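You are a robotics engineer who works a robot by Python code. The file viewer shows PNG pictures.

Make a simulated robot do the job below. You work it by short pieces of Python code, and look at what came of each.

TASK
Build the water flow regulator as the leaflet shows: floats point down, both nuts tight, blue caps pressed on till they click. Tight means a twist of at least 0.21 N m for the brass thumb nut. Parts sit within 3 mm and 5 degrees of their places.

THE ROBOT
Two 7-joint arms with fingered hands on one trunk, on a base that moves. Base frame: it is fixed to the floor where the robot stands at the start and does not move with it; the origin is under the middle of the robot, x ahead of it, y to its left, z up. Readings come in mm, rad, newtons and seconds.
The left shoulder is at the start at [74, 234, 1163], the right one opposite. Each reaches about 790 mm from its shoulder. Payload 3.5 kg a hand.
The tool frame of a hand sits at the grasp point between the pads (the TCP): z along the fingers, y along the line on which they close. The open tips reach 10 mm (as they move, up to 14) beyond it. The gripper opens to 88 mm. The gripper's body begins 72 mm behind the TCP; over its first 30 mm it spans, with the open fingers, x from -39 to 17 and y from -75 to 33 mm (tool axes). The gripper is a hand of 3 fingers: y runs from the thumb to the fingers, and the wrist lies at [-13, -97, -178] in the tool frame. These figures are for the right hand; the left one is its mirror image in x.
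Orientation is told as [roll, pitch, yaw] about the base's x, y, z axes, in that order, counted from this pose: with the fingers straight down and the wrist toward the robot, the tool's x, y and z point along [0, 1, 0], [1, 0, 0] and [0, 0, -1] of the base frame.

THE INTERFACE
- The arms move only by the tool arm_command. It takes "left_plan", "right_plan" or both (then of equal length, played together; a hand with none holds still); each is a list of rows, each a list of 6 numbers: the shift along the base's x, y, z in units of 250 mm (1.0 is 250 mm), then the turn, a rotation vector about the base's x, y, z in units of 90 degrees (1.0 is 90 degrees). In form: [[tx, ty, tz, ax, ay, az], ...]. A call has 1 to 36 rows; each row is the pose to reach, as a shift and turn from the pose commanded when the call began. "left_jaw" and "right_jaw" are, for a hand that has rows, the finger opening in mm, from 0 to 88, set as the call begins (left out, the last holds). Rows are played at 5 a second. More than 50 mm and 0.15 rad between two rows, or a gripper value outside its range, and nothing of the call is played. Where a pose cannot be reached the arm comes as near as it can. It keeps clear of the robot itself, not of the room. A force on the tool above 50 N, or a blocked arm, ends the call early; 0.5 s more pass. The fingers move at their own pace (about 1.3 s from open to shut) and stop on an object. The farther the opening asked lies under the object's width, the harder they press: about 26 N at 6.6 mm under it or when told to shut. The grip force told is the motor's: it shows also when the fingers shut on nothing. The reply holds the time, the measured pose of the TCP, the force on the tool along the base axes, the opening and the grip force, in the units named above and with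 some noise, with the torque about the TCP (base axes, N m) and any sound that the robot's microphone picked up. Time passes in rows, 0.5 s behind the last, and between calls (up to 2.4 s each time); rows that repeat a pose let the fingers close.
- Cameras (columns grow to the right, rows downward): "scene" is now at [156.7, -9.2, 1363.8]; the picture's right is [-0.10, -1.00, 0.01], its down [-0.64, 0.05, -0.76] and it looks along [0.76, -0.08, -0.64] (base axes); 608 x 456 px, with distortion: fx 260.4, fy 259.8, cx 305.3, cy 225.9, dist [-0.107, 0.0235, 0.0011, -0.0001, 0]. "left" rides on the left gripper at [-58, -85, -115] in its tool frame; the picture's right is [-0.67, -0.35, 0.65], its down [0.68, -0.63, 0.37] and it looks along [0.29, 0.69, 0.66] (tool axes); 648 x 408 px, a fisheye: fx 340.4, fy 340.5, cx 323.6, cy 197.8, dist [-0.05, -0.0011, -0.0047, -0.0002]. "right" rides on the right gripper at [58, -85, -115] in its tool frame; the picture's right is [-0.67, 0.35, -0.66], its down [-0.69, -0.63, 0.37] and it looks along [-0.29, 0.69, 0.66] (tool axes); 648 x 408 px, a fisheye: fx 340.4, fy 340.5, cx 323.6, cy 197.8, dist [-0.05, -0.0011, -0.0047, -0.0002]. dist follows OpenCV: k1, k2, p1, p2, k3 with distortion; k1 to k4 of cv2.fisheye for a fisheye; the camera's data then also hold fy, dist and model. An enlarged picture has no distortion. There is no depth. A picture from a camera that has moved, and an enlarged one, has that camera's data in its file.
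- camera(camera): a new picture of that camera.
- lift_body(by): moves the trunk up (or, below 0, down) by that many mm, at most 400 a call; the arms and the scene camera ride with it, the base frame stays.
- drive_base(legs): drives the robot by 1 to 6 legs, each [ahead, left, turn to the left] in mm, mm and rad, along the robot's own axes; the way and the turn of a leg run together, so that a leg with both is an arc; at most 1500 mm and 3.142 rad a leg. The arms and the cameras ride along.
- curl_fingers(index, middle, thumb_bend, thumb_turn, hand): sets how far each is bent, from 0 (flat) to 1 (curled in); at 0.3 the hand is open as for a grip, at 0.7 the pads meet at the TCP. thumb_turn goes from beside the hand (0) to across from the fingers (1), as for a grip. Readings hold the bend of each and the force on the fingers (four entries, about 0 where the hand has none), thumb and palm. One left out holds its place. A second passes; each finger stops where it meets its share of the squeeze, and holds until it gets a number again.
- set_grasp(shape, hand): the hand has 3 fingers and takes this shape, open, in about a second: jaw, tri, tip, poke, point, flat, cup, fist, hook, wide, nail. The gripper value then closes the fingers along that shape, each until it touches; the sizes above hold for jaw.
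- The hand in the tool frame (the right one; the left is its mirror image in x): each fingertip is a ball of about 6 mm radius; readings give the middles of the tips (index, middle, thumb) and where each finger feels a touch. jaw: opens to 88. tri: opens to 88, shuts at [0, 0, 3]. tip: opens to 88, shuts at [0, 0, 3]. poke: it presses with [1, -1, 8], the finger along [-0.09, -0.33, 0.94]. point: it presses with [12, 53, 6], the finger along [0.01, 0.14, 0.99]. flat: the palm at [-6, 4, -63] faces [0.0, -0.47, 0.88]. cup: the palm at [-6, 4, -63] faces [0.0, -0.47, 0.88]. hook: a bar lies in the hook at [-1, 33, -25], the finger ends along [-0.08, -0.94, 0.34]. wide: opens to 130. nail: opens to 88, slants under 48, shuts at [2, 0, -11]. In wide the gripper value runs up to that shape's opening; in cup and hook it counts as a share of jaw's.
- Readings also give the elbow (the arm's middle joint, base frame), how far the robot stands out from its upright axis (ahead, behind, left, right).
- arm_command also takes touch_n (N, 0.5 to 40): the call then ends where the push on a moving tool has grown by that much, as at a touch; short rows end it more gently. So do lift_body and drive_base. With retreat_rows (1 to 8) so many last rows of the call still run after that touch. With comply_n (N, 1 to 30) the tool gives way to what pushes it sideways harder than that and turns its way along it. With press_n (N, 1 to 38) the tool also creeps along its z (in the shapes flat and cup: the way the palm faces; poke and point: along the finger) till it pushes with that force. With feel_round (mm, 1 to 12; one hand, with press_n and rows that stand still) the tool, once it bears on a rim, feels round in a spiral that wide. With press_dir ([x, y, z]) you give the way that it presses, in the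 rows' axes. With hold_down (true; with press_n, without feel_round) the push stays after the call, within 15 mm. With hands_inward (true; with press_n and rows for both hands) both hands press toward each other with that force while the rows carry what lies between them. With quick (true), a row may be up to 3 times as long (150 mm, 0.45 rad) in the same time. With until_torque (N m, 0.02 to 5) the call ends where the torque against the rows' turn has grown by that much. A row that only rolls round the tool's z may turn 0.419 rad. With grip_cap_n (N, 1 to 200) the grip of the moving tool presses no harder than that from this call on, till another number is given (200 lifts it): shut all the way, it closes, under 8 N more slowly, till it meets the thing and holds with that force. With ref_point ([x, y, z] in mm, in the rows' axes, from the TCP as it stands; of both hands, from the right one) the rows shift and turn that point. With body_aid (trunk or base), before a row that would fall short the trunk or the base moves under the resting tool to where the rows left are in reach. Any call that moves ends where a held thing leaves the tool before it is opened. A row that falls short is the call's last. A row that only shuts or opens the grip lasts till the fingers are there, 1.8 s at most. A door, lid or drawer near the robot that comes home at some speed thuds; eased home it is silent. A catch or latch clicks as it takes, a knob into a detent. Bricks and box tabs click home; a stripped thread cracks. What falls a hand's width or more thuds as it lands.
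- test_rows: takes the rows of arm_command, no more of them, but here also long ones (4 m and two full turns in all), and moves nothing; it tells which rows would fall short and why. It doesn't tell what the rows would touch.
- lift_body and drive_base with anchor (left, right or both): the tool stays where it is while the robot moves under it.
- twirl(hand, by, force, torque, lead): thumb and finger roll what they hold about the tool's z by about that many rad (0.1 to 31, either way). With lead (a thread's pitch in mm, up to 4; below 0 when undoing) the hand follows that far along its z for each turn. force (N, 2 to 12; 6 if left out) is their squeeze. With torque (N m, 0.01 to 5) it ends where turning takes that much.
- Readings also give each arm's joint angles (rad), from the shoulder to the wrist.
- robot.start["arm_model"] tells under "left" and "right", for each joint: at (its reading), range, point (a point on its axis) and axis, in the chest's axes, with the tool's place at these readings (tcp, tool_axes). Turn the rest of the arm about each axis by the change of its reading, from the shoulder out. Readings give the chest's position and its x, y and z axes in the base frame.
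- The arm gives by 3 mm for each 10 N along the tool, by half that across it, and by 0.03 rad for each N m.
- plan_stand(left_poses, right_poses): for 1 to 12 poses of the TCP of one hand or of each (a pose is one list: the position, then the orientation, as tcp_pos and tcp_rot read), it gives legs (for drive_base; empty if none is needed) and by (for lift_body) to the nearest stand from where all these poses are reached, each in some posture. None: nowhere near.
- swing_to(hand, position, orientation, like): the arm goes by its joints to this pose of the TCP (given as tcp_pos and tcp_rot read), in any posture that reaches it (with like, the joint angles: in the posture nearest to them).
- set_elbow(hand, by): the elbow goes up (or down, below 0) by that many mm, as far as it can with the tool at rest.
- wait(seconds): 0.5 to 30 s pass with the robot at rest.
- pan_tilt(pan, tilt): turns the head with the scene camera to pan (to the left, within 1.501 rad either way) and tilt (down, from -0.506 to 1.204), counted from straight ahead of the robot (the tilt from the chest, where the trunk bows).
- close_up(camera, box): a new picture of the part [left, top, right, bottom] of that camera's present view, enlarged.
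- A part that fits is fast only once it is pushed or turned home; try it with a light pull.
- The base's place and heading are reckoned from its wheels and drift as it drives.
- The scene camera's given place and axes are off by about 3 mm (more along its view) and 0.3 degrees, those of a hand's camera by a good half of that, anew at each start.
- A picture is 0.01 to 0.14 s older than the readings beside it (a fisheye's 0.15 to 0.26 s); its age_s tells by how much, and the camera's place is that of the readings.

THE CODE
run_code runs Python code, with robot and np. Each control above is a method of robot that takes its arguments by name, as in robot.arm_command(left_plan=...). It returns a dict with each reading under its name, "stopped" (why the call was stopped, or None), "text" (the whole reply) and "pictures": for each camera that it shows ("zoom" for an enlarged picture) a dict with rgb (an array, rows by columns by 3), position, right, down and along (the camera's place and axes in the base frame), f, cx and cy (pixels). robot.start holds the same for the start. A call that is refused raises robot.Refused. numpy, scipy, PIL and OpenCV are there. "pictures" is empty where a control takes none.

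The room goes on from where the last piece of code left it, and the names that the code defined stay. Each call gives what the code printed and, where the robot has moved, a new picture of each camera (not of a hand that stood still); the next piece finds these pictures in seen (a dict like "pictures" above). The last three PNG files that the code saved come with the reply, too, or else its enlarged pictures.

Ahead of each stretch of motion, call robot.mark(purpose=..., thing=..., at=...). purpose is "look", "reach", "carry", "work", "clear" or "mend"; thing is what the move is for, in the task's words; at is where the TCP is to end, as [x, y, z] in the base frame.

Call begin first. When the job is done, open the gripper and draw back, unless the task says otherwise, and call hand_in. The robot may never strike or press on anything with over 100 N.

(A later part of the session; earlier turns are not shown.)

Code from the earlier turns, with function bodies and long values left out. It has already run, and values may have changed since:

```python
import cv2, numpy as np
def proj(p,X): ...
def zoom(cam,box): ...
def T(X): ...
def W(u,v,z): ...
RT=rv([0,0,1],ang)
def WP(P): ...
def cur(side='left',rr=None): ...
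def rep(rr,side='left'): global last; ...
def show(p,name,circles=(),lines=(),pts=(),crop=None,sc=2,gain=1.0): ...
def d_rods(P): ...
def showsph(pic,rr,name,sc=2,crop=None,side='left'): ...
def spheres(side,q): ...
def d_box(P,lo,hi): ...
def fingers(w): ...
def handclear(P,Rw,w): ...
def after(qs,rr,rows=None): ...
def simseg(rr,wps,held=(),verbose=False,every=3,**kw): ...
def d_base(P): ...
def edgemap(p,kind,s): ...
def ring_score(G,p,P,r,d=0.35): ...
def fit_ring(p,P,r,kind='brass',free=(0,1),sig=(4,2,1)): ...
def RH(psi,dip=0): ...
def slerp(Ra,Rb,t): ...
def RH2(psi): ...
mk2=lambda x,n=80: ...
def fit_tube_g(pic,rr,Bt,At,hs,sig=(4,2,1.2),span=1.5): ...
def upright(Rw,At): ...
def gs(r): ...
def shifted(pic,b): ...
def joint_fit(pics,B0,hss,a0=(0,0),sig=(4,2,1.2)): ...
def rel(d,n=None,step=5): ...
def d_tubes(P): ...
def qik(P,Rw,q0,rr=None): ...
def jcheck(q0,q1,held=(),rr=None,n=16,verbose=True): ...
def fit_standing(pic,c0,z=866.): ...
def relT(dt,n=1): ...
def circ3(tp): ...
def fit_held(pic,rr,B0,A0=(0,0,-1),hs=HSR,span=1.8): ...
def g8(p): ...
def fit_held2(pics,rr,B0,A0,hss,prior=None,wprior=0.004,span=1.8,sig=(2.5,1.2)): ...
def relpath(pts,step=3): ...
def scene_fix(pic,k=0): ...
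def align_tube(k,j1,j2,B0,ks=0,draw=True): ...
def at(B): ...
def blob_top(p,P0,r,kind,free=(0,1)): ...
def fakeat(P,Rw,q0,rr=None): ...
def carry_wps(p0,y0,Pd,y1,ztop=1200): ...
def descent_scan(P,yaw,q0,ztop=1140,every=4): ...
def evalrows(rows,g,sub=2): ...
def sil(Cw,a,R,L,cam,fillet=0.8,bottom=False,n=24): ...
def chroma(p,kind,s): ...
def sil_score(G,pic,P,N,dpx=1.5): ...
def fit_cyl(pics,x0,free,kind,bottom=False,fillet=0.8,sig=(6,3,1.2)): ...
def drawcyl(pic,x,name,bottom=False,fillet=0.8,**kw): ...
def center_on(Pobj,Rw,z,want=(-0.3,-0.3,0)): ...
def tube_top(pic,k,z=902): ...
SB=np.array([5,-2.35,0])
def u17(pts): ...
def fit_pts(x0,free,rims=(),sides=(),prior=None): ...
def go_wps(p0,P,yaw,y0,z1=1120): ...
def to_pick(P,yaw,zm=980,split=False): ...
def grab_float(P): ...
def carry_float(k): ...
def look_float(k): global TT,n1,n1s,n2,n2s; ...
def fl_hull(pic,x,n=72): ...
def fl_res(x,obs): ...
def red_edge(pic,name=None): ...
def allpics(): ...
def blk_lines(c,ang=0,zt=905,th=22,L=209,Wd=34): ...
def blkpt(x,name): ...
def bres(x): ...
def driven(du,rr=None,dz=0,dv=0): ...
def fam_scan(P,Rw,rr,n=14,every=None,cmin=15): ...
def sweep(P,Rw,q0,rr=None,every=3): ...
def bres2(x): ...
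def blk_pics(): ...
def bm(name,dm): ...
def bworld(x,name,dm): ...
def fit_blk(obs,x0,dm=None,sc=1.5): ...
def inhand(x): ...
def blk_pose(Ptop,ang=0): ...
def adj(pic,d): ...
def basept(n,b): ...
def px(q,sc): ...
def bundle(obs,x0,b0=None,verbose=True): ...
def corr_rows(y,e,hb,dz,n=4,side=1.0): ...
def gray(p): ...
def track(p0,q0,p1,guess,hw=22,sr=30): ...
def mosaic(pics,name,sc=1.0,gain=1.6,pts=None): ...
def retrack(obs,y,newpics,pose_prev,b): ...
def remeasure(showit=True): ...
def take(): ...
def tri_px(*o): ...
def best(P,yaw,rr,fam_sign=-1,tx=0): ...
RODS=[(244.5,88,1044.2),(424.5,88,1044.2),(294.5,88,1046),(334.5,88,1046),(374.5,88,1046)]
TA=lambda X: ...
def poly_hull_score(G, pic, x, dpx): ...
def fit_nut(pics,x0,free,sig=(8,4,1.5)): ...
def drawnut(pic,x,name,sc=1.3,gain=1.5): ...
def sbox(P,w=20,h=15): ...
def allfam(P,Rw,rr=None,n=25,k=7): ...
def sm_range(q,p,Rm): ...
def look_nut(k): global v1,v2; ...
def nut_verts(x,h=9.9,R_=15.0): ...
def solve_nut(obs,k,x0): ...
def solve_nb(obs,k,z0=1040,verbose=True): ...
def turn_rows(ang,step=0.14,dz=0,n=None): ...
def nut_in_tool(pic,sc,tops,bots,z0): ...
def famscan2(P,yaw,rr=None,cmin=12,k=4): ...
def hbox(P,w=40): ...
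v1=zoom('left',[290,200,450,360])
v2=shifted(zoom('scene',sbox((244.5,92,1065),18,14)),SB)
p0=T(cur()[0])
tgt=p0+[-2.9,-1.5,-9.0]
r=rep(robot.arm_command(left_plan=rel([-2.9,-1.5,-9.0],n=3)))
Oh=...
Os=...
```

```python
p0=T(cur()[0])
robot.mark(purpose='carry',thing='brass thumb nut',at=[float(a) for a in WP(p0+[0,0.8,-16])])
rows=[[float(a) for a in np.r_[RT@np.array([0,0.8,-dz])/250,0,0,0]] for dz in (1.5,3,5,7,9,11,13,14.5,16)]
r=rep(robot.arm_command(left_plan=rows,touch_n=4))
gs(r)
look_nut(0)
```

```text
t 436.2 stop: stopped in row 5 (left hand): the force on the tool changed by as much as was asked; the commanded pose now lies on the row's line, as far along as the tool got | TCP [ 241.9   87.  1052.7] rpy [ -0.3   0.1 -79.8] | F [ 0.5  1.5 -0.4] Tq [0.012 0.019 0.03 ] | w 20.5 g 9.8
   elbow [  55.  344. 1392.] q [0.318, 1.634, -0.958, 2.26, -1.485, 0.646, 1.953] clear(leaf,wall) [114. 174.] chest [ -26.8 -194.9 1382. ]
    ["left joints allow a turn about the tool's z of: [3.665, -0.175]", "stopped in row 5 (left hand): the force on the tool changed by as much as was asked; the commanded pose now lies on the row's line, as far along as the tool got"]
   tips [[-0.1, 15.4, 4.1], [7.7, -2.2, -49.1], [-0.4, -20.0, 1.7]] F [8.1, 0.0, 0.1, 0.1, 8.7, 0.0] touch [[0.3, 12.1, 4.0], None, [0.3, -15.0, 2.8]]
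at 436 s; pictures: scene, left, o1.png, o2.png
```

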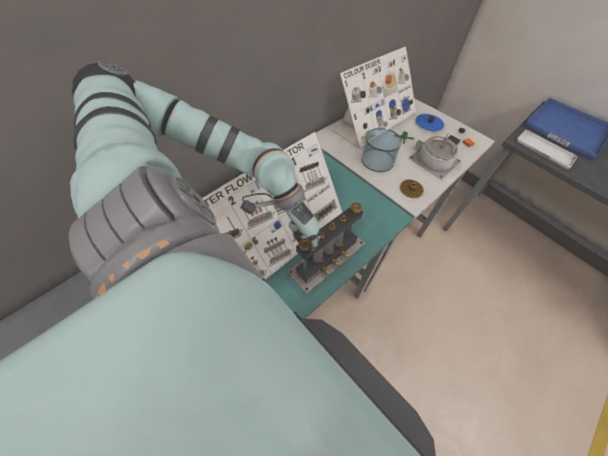

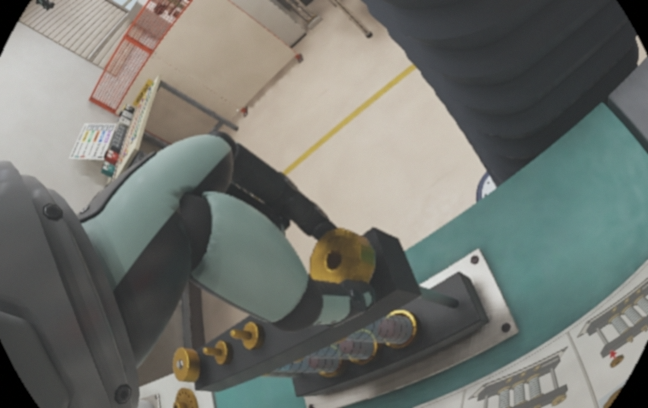

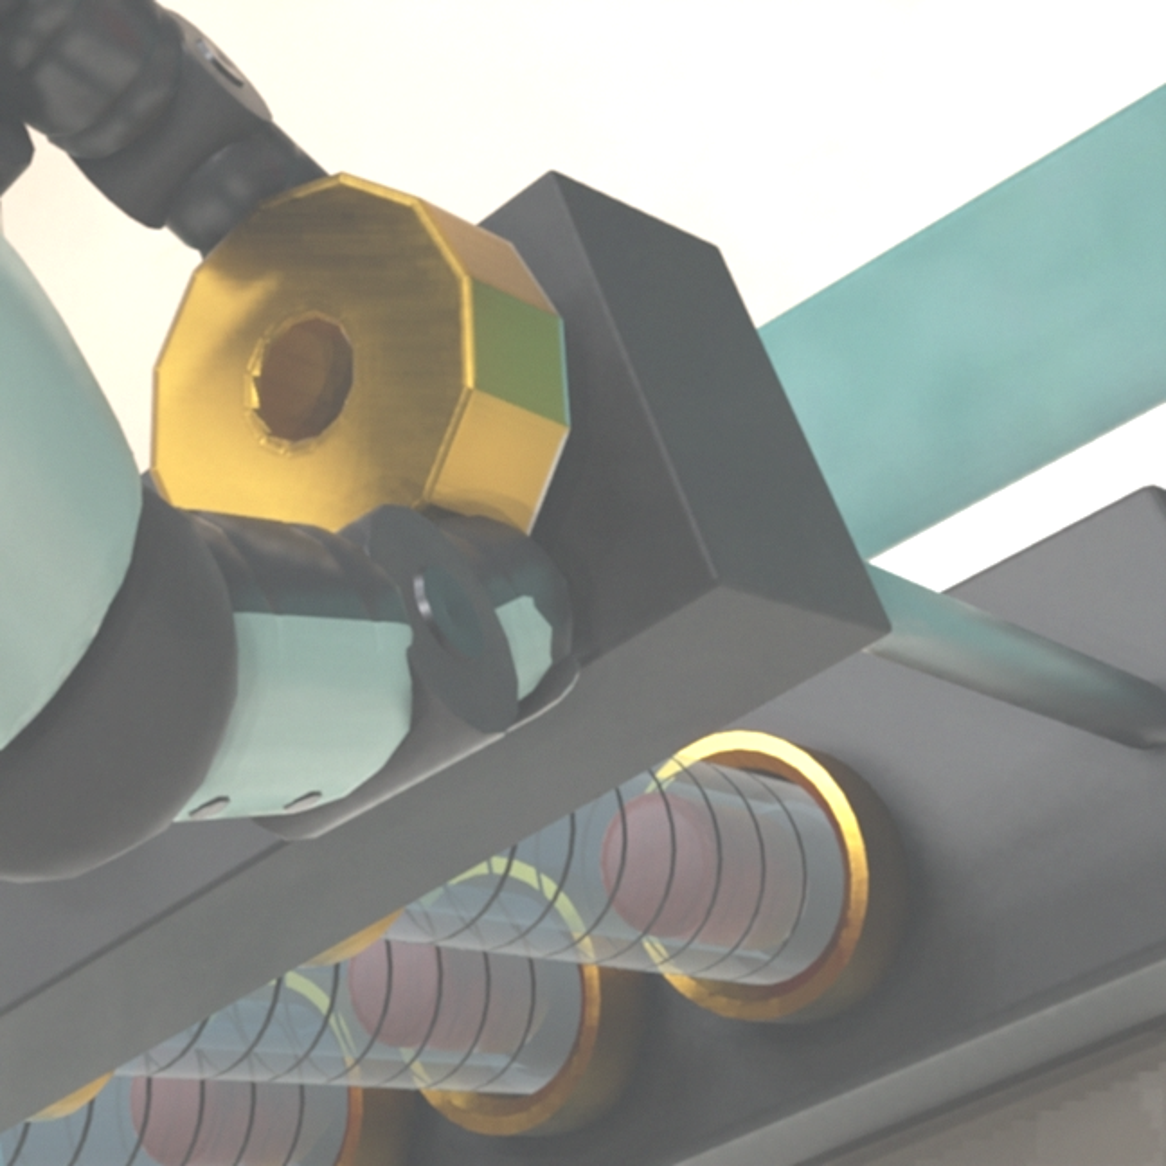

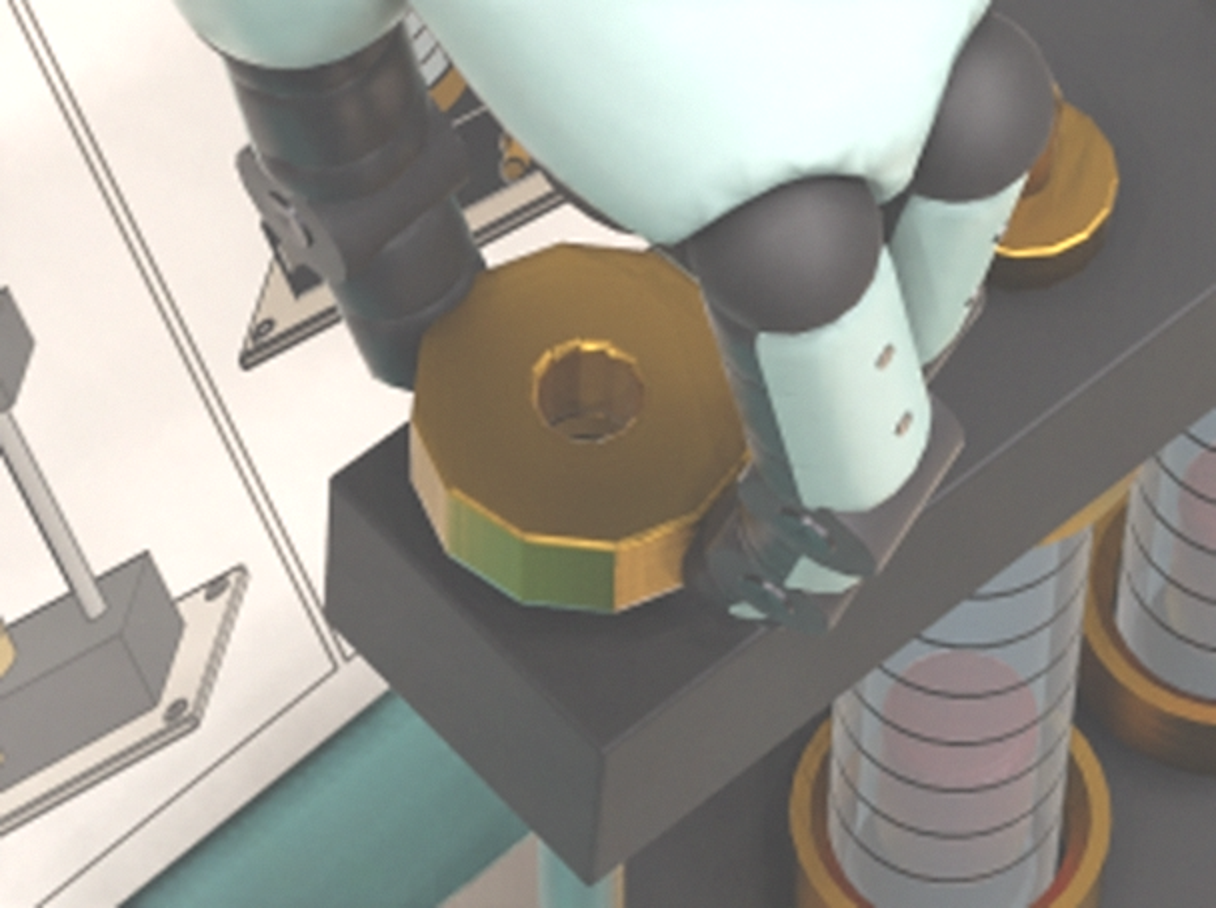

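```python
Oh={'top':[(341,175),(415,202),(464,278),(471,388),(426,503),(259,204),(195,272),(155,372),(153,470)],'bot':[(511,243),(562,320),(570,428),(531,530)],'hole':(299,380),'rod':[(870,562),(1166,688),(870,650),(1130,744)]}
Os={'top':[(411,417),(448,488),(523,535),(615,543),(697,508),(420,338)],'bot':[(410,482),(445,555),(522,604),(614,611)],'hole':(586,391),'rod':[(529,505),(620,510),(537,840),(624,860)],'rodtop':(576,470)}
y,ax=solve_nut([(v1,1.8,Oh),(v2,2,Os)],0,[245,88,1058])
r=rep(robot.wait(seconds=0.5))
look_nut(0)
```

```text
nut top [ 245.01   87.11 1057.67] ang 27.9 lean deg (u,v) [2.  0.6] cams [ 2.8  0.  -0.6  2.9  0.7 -1.3] rms 0.29
bore mouth (14 down) rel rod top [ 0.03 -1.04 -0.52]
t 436.7 stop: None | TCP [ 241.2   87.4 1054.3] rpy [ -0.3   0.1 -79.8] | F [-0.3 -0.2 -0.7] Tq [-0.007 -0.027 -0.03 ] | w 20.5 g 8.0
   elbow [  57.  344. 1390.] q [0.316, 1.637, -0.958, 2.267, -1.484, 0.642, 1.955] clear(leaf,wall) [115. 173.] chest [ -26.9 -194.9 1382. ]
at 437 s; pictures: scene, o1.png, o2.png
```

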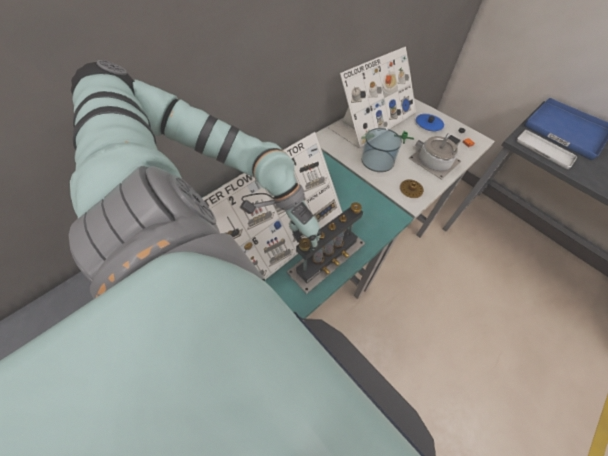

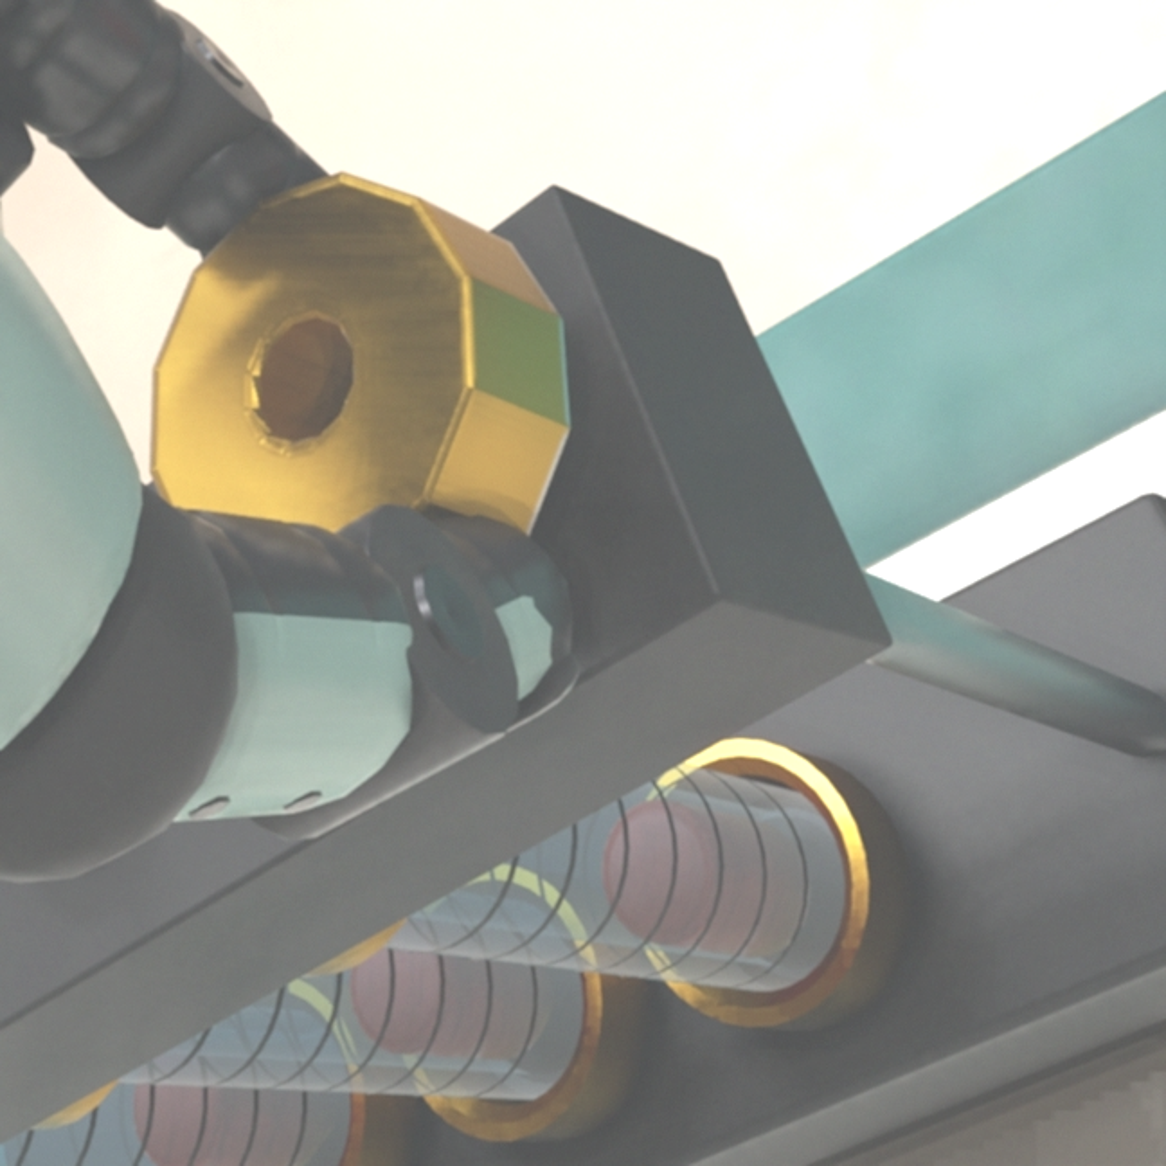

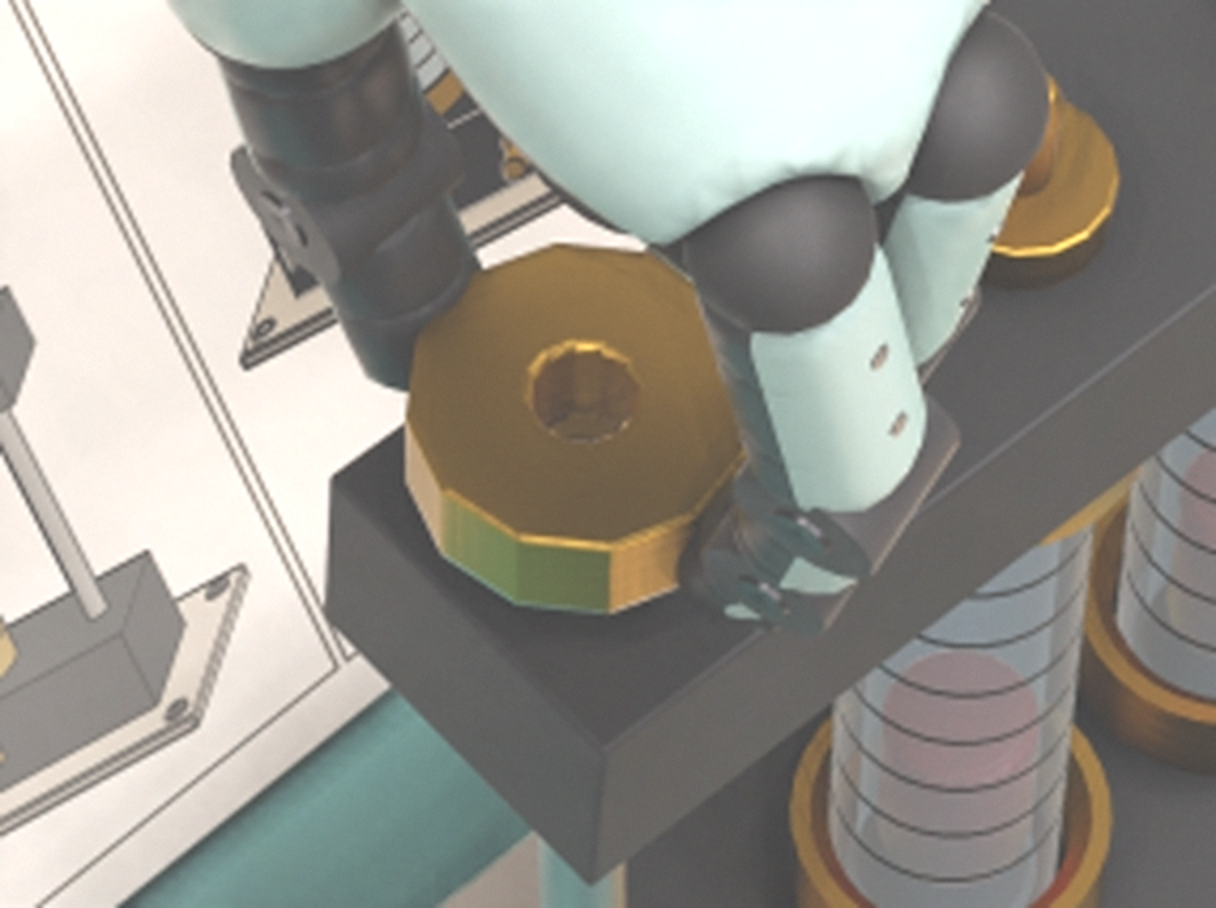

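```python
Oh={'top':[(341,175),(415,202),(464,278),(471,388),(426,503),(259,204),(195,272),(155,372),(153,470)],'bot':[(511,243),(562,320),(570,428),(531,530)],'hole':(299,380),'rod':[(868,571),(1166,697),(872,661),(1135,753)]}
Os={'top':[(406,417),(443,488),(518,535),(611,544),(693,508),(415,338)],'bot':[(406,482),(440,555),(517,604),(610,612)],'hole':(582,391),'rod':[(531,505),(622,510),(539,840),(626,860)],'rodtop':(578,470)}
y,ax=solve_nut([(v1,1.8,Oh),(v2,2,Os)],0,[245,88,1058])
off=y[:3]-ax*14-np.array(RODS[0]);print(off)
```

```text
nut top [ 244.03   86.82 1059.16] ang 27.9 lean deg (u,v) [2.  0.6] cams [ 1.6  0.2  0.4  2.9  0.8 -1.3] rms 0.29
bore mouth (14 down) rel rod top [-0.95 -1.33  0.97]
[-0.954 -1.334  0.972]
at 437 s; pictures: none, as the robot has not moved
```

```python
p0=T(cur()[0])
robot.mark(purpose='carry',thing='brass thumb nut',at=[float(a) for a in WP(p0+[1,1.3,-13])])
rows=[[float(a) for a in np.r_[RT@np.array([1.0,1.3,-dz])/250,0,0,0]] for dz in (0,1.5,3,5,7,9,11,13)]
r=rep(robot.arm_command(left_plan=rows,touch_n=4))
gs(r)
look_nut(0)
```

```text
t 438.8 stop: None | TCP [ 244.2   88.2 1041.7] rpy [ -0.3   0.1 -79.8] | F [-1.6  1.5 -0.8] Tq [-0.003 -0.014 -0.02 ] | w 20.5 g 8.5
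   elbow [  57.  342. 1378.] q [0.311, 1.604, -0.972, 2.232, -1.503, 0.642, 1.944] clear(leaf,wall) [105. 174.] chest [ -27.1 -194.8 1382. ]
    ["left joints allow a turn about the tool's z of: [3.84, -0.175]"]
   tips [[-0.1, 15.4, 4.1], [7.7, -2.2, -49.1], [-1.8, -19.8, 2.9]] F [7.9, 0.0, 0.0, 0.0, 8.5, 0.0] touch [[0.0, 12.6, 4.3], None, [-0.5, -15.4, 2.7]]
at 439 s; pictures: scene, left, o1.png, o2.png
```

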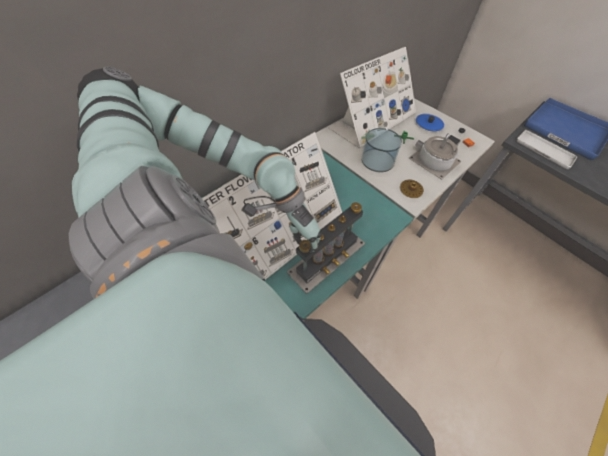

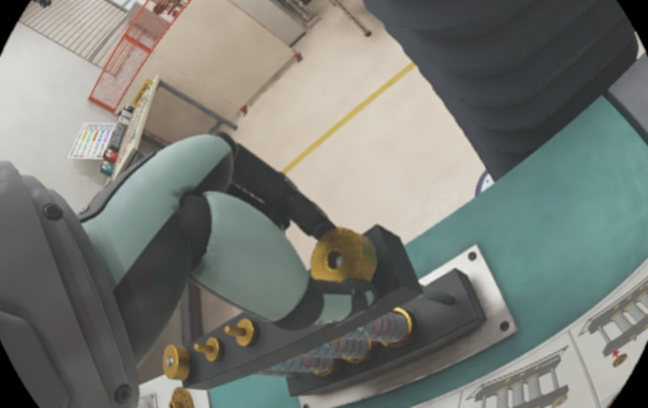

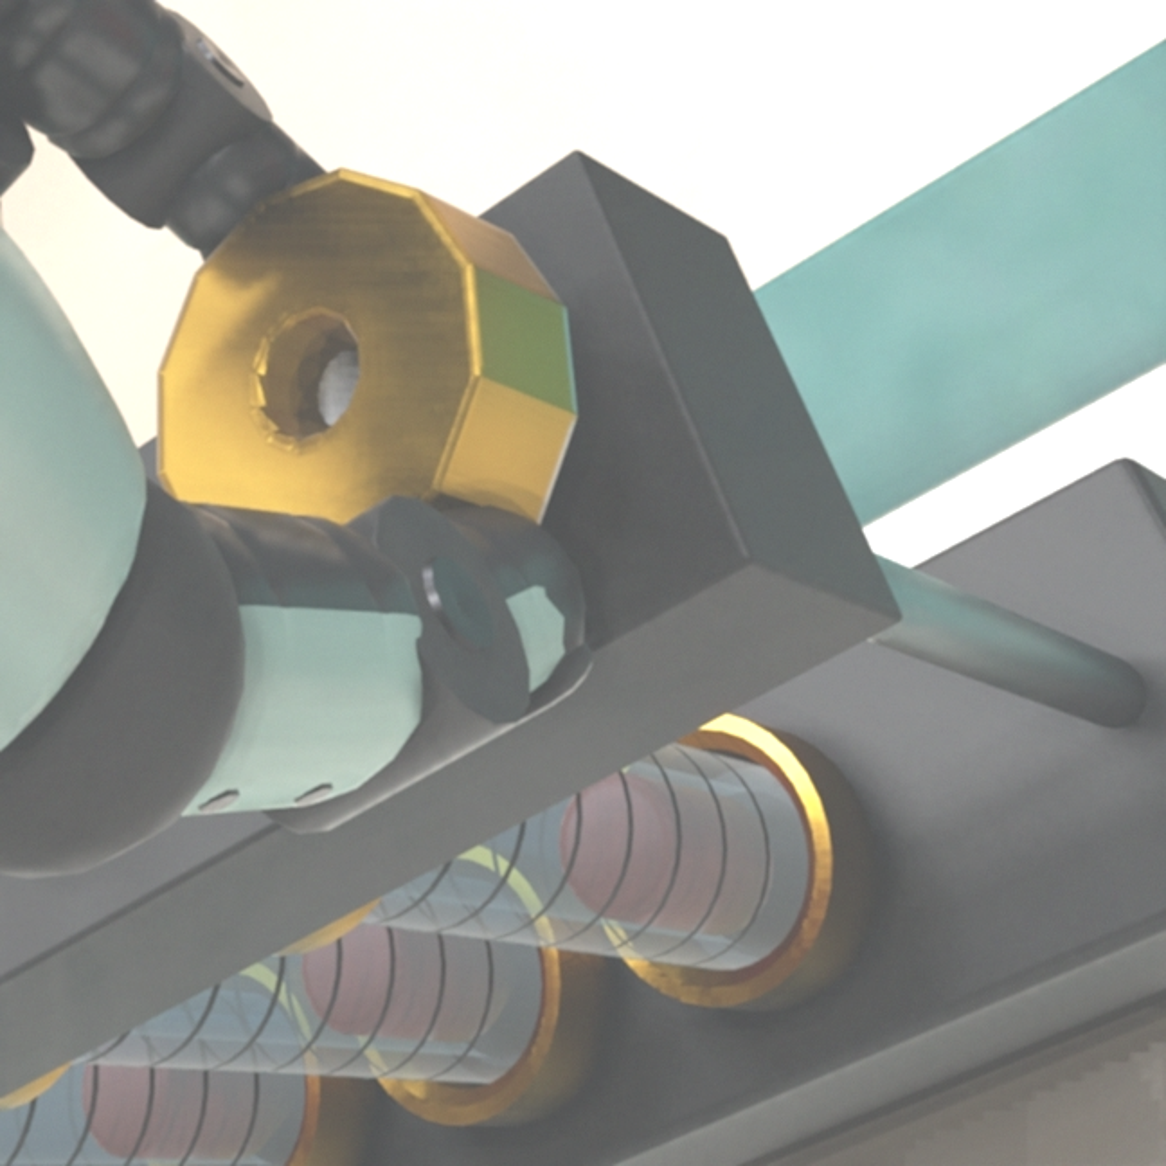

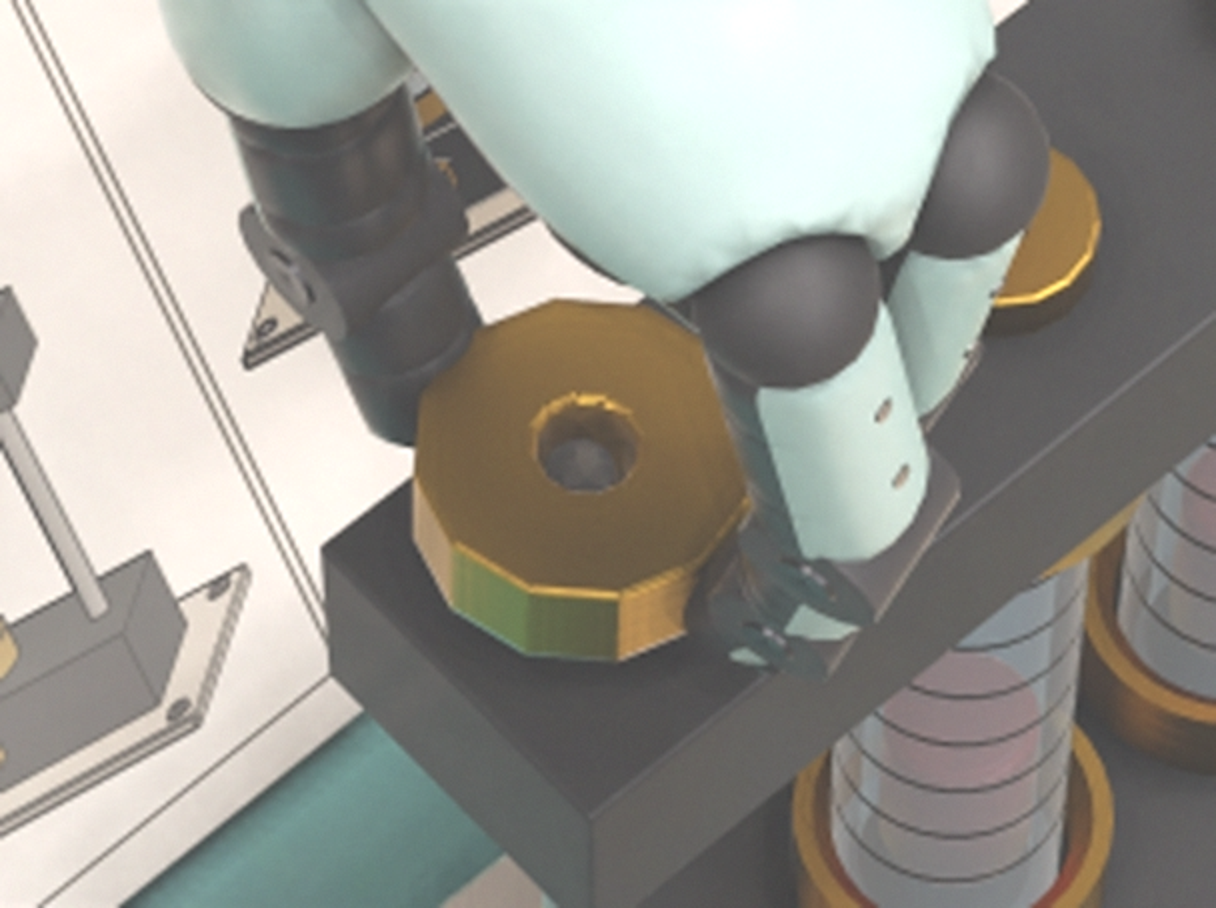

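```python
p0=T(cur()[0])
robot.mark(purpose='carry',thing='brass thumb nut',at=[float(a) for a in WP(p0+[-0.8,0.4,-2])])
rows=[[float(a) for a in np.r_[RT@np.array([-0.8,0.4,-dz])/250,0,0,0]] for dz in (0.7,1.4,2.1,2.8)]
r=rep(robot.arm_command(left_plan=rows,touch_n=3))
gs(r)
look_nut(0)
v3=shifted(zoom('scene',sbox((334.5,88,985),60,45)),SB);show(v3,'o3',sc=2,gain=1.3)
```

```text
t 440.4 stop: stopped in row 4 (left hand): the force on the tool changed by as much as was asked; the commanded pose now lies on the row's line, as far along as the tool got | TCP [ 243.6   89.8 1041.5] rpy [ -0.3   0.1 -79.8] | F [ 0.6 -1.2 -2.6] Tq [-0.022 -0.002 -0.02 ] | w 19.9 g 8.9
   elbow [  61.  344. 1378.] q [0.305, 1.607, -0.97, 2.234, -1.496, 0.637, 1.937] clear(leaf,wall) [105. 174.] chest [ -26.5 -195.1 1382. ]
    ["left joints allow a turn about the tool's z of: [3.84, -0.175]", "stopped in row 4 (left hand): the force on the tool changed by as much as was asked; the commanded pose now lies on the row's line, as far along as the tool got"]
   tips [[-0.6, 16.7, 3.5], [7.7, -2.2, -49.1], [-1.8, -19.8, 2.9]] F [9.0, 0.0, 0.1, 0.0, 7.7, 0.0] touch [[0.1, 12.2, 3.5], None, [-1.7, -14.9, 2.9]]
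at 440 s; pictures: scene, o1.png, o2.png, o3.png
```

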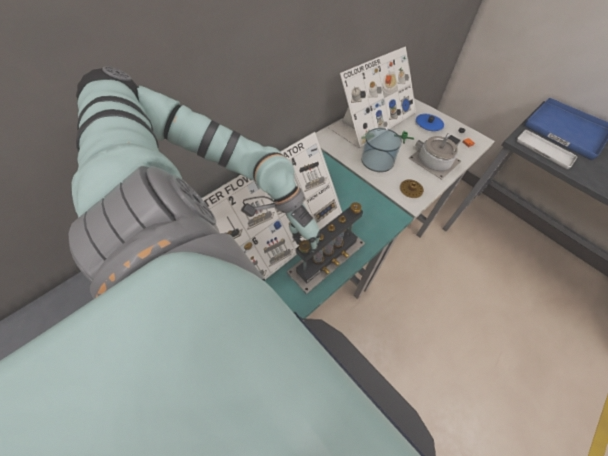

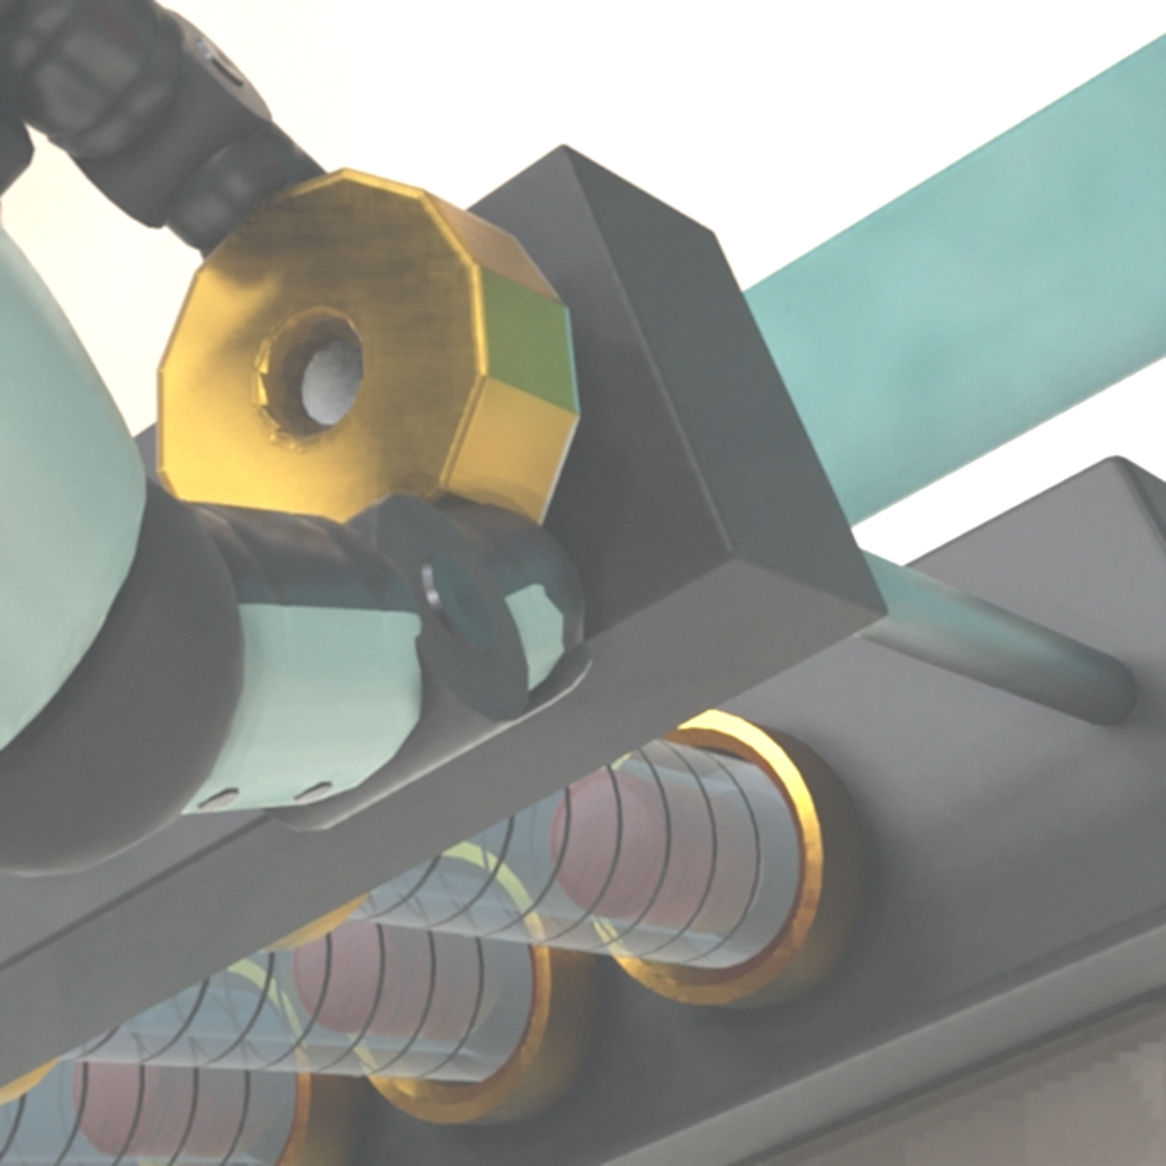

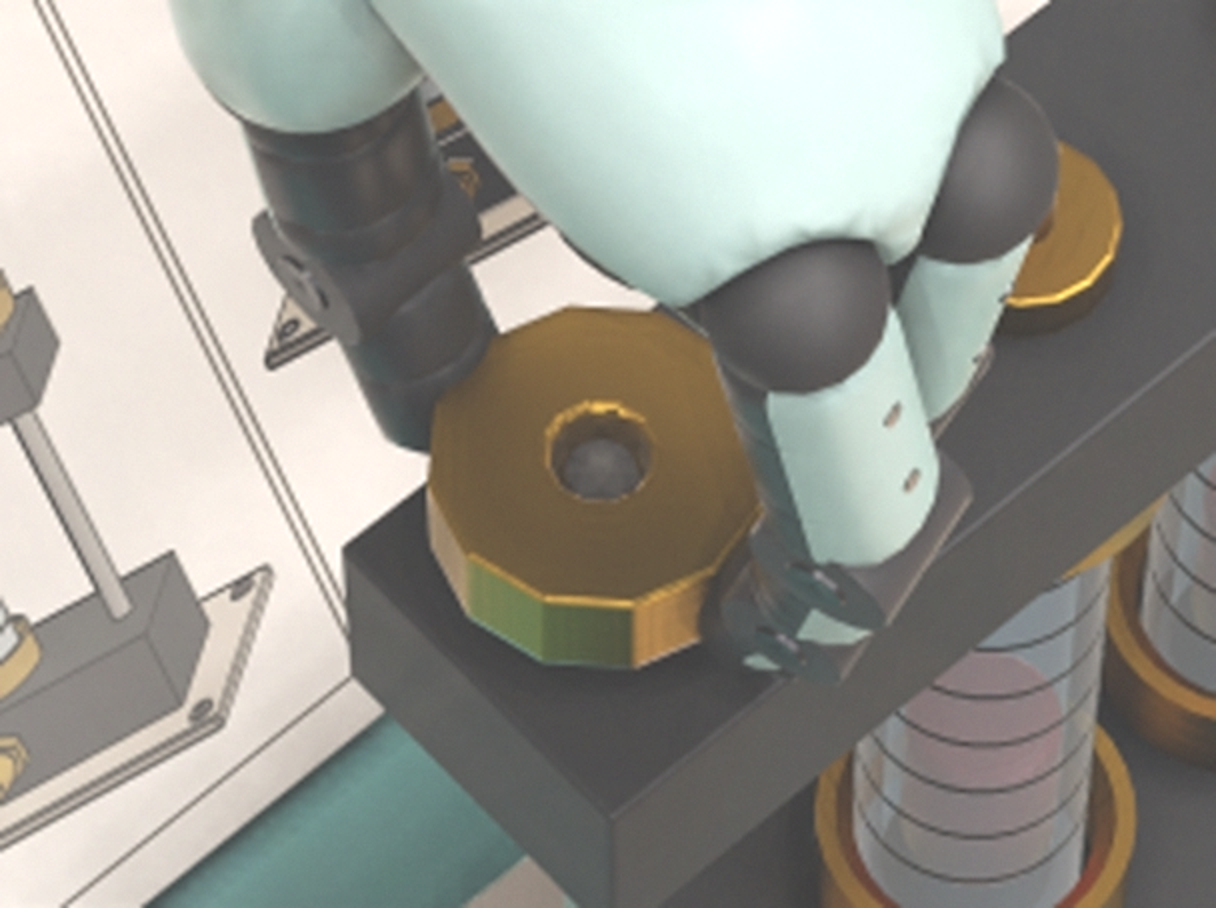

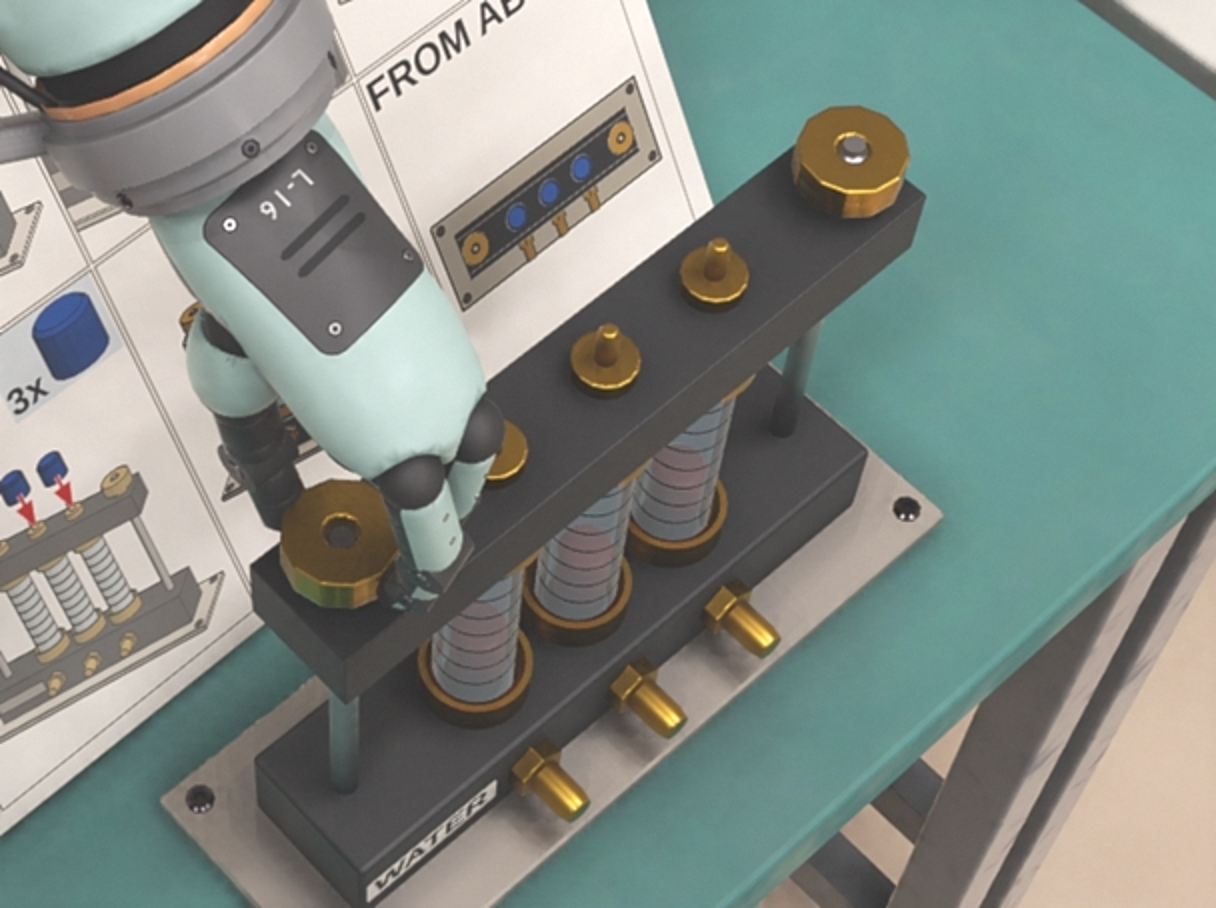

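```python
def pp(pic,X,sc=2): return ((np.array(proj(pic,X)).ravel()+.5)*sc-.5).round(0)
for sx in (-1,1):
  for sy in (-1,1):
    print(sx,sy,'top',pp(v3,W(335.3+sx*104.6,88.5+sy*17.74,1026.9)),'bot',pp(v3,W(335.3+sx*104.6,88.5+sy*17.74,1003.2)),'base',pp(v3,W(334.5+sx*103.7,88+sy*23.1,903.3)))
for k in range(5): print(k,pp(v3,WP(RODS[k])))
```

```text
-1 -1 top [352. 648.] bot [352. 692.] base [366. 866.]
-1 1 top [258. 549.] bot [261. 595.] base [260. 750.]
1 -1 top [943. 192.] bot [927. 244.] base [877. 450.]
1 1 top [846. 114.] bot [833. 167.] base [768. 355.]
0 [349. 532.]
1 [867. 143.]
2 [504. 412.]
3 [622. 324.]
4 [734. 239.]
at 440 s; pictures: none, as the robot has not moved
```

```python
p0=T(cur()[0])
robot.mark(purpose='work',thing='brass thumb nut',at=[float(a) for a in WP(p0+[0,0,-2.5])])
r=rep(robot.twirl(hand='left',by=15.0,force=6,torque=0.12,lead=1.0))
gs(r)
look_nut(0)
```

```text
t 490.0 stop: None | TCP [ 242.7   89.  1040.8] rpy [ -0.3   0.1 -79.8] | F [ 0.2 -0.3  0.9] Tq [-0.017  0.048 -0.02 ] | w 28.1 g 0.0
   elbow [  61.  344. 1378.] q [0.304, 1.606, -0.972, 2.234, -1.499, 0.637, 1.937] clear(leaf,wall) [105. 174.] chest [ -27. -195. 1382.]
    ['fingers rolled: 14.957', 'strokes: 25']
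   tips [[-0.2, 19.7, 3.9], [6.1, -1.7, -43.4], [-1.2, -24.1, 2.6]] F [0.1, 0.0, 0.1, 0.1, 0.0, 0.0] touch None
at 490 s; pictures: scene, left, o1.png, o2.png
```

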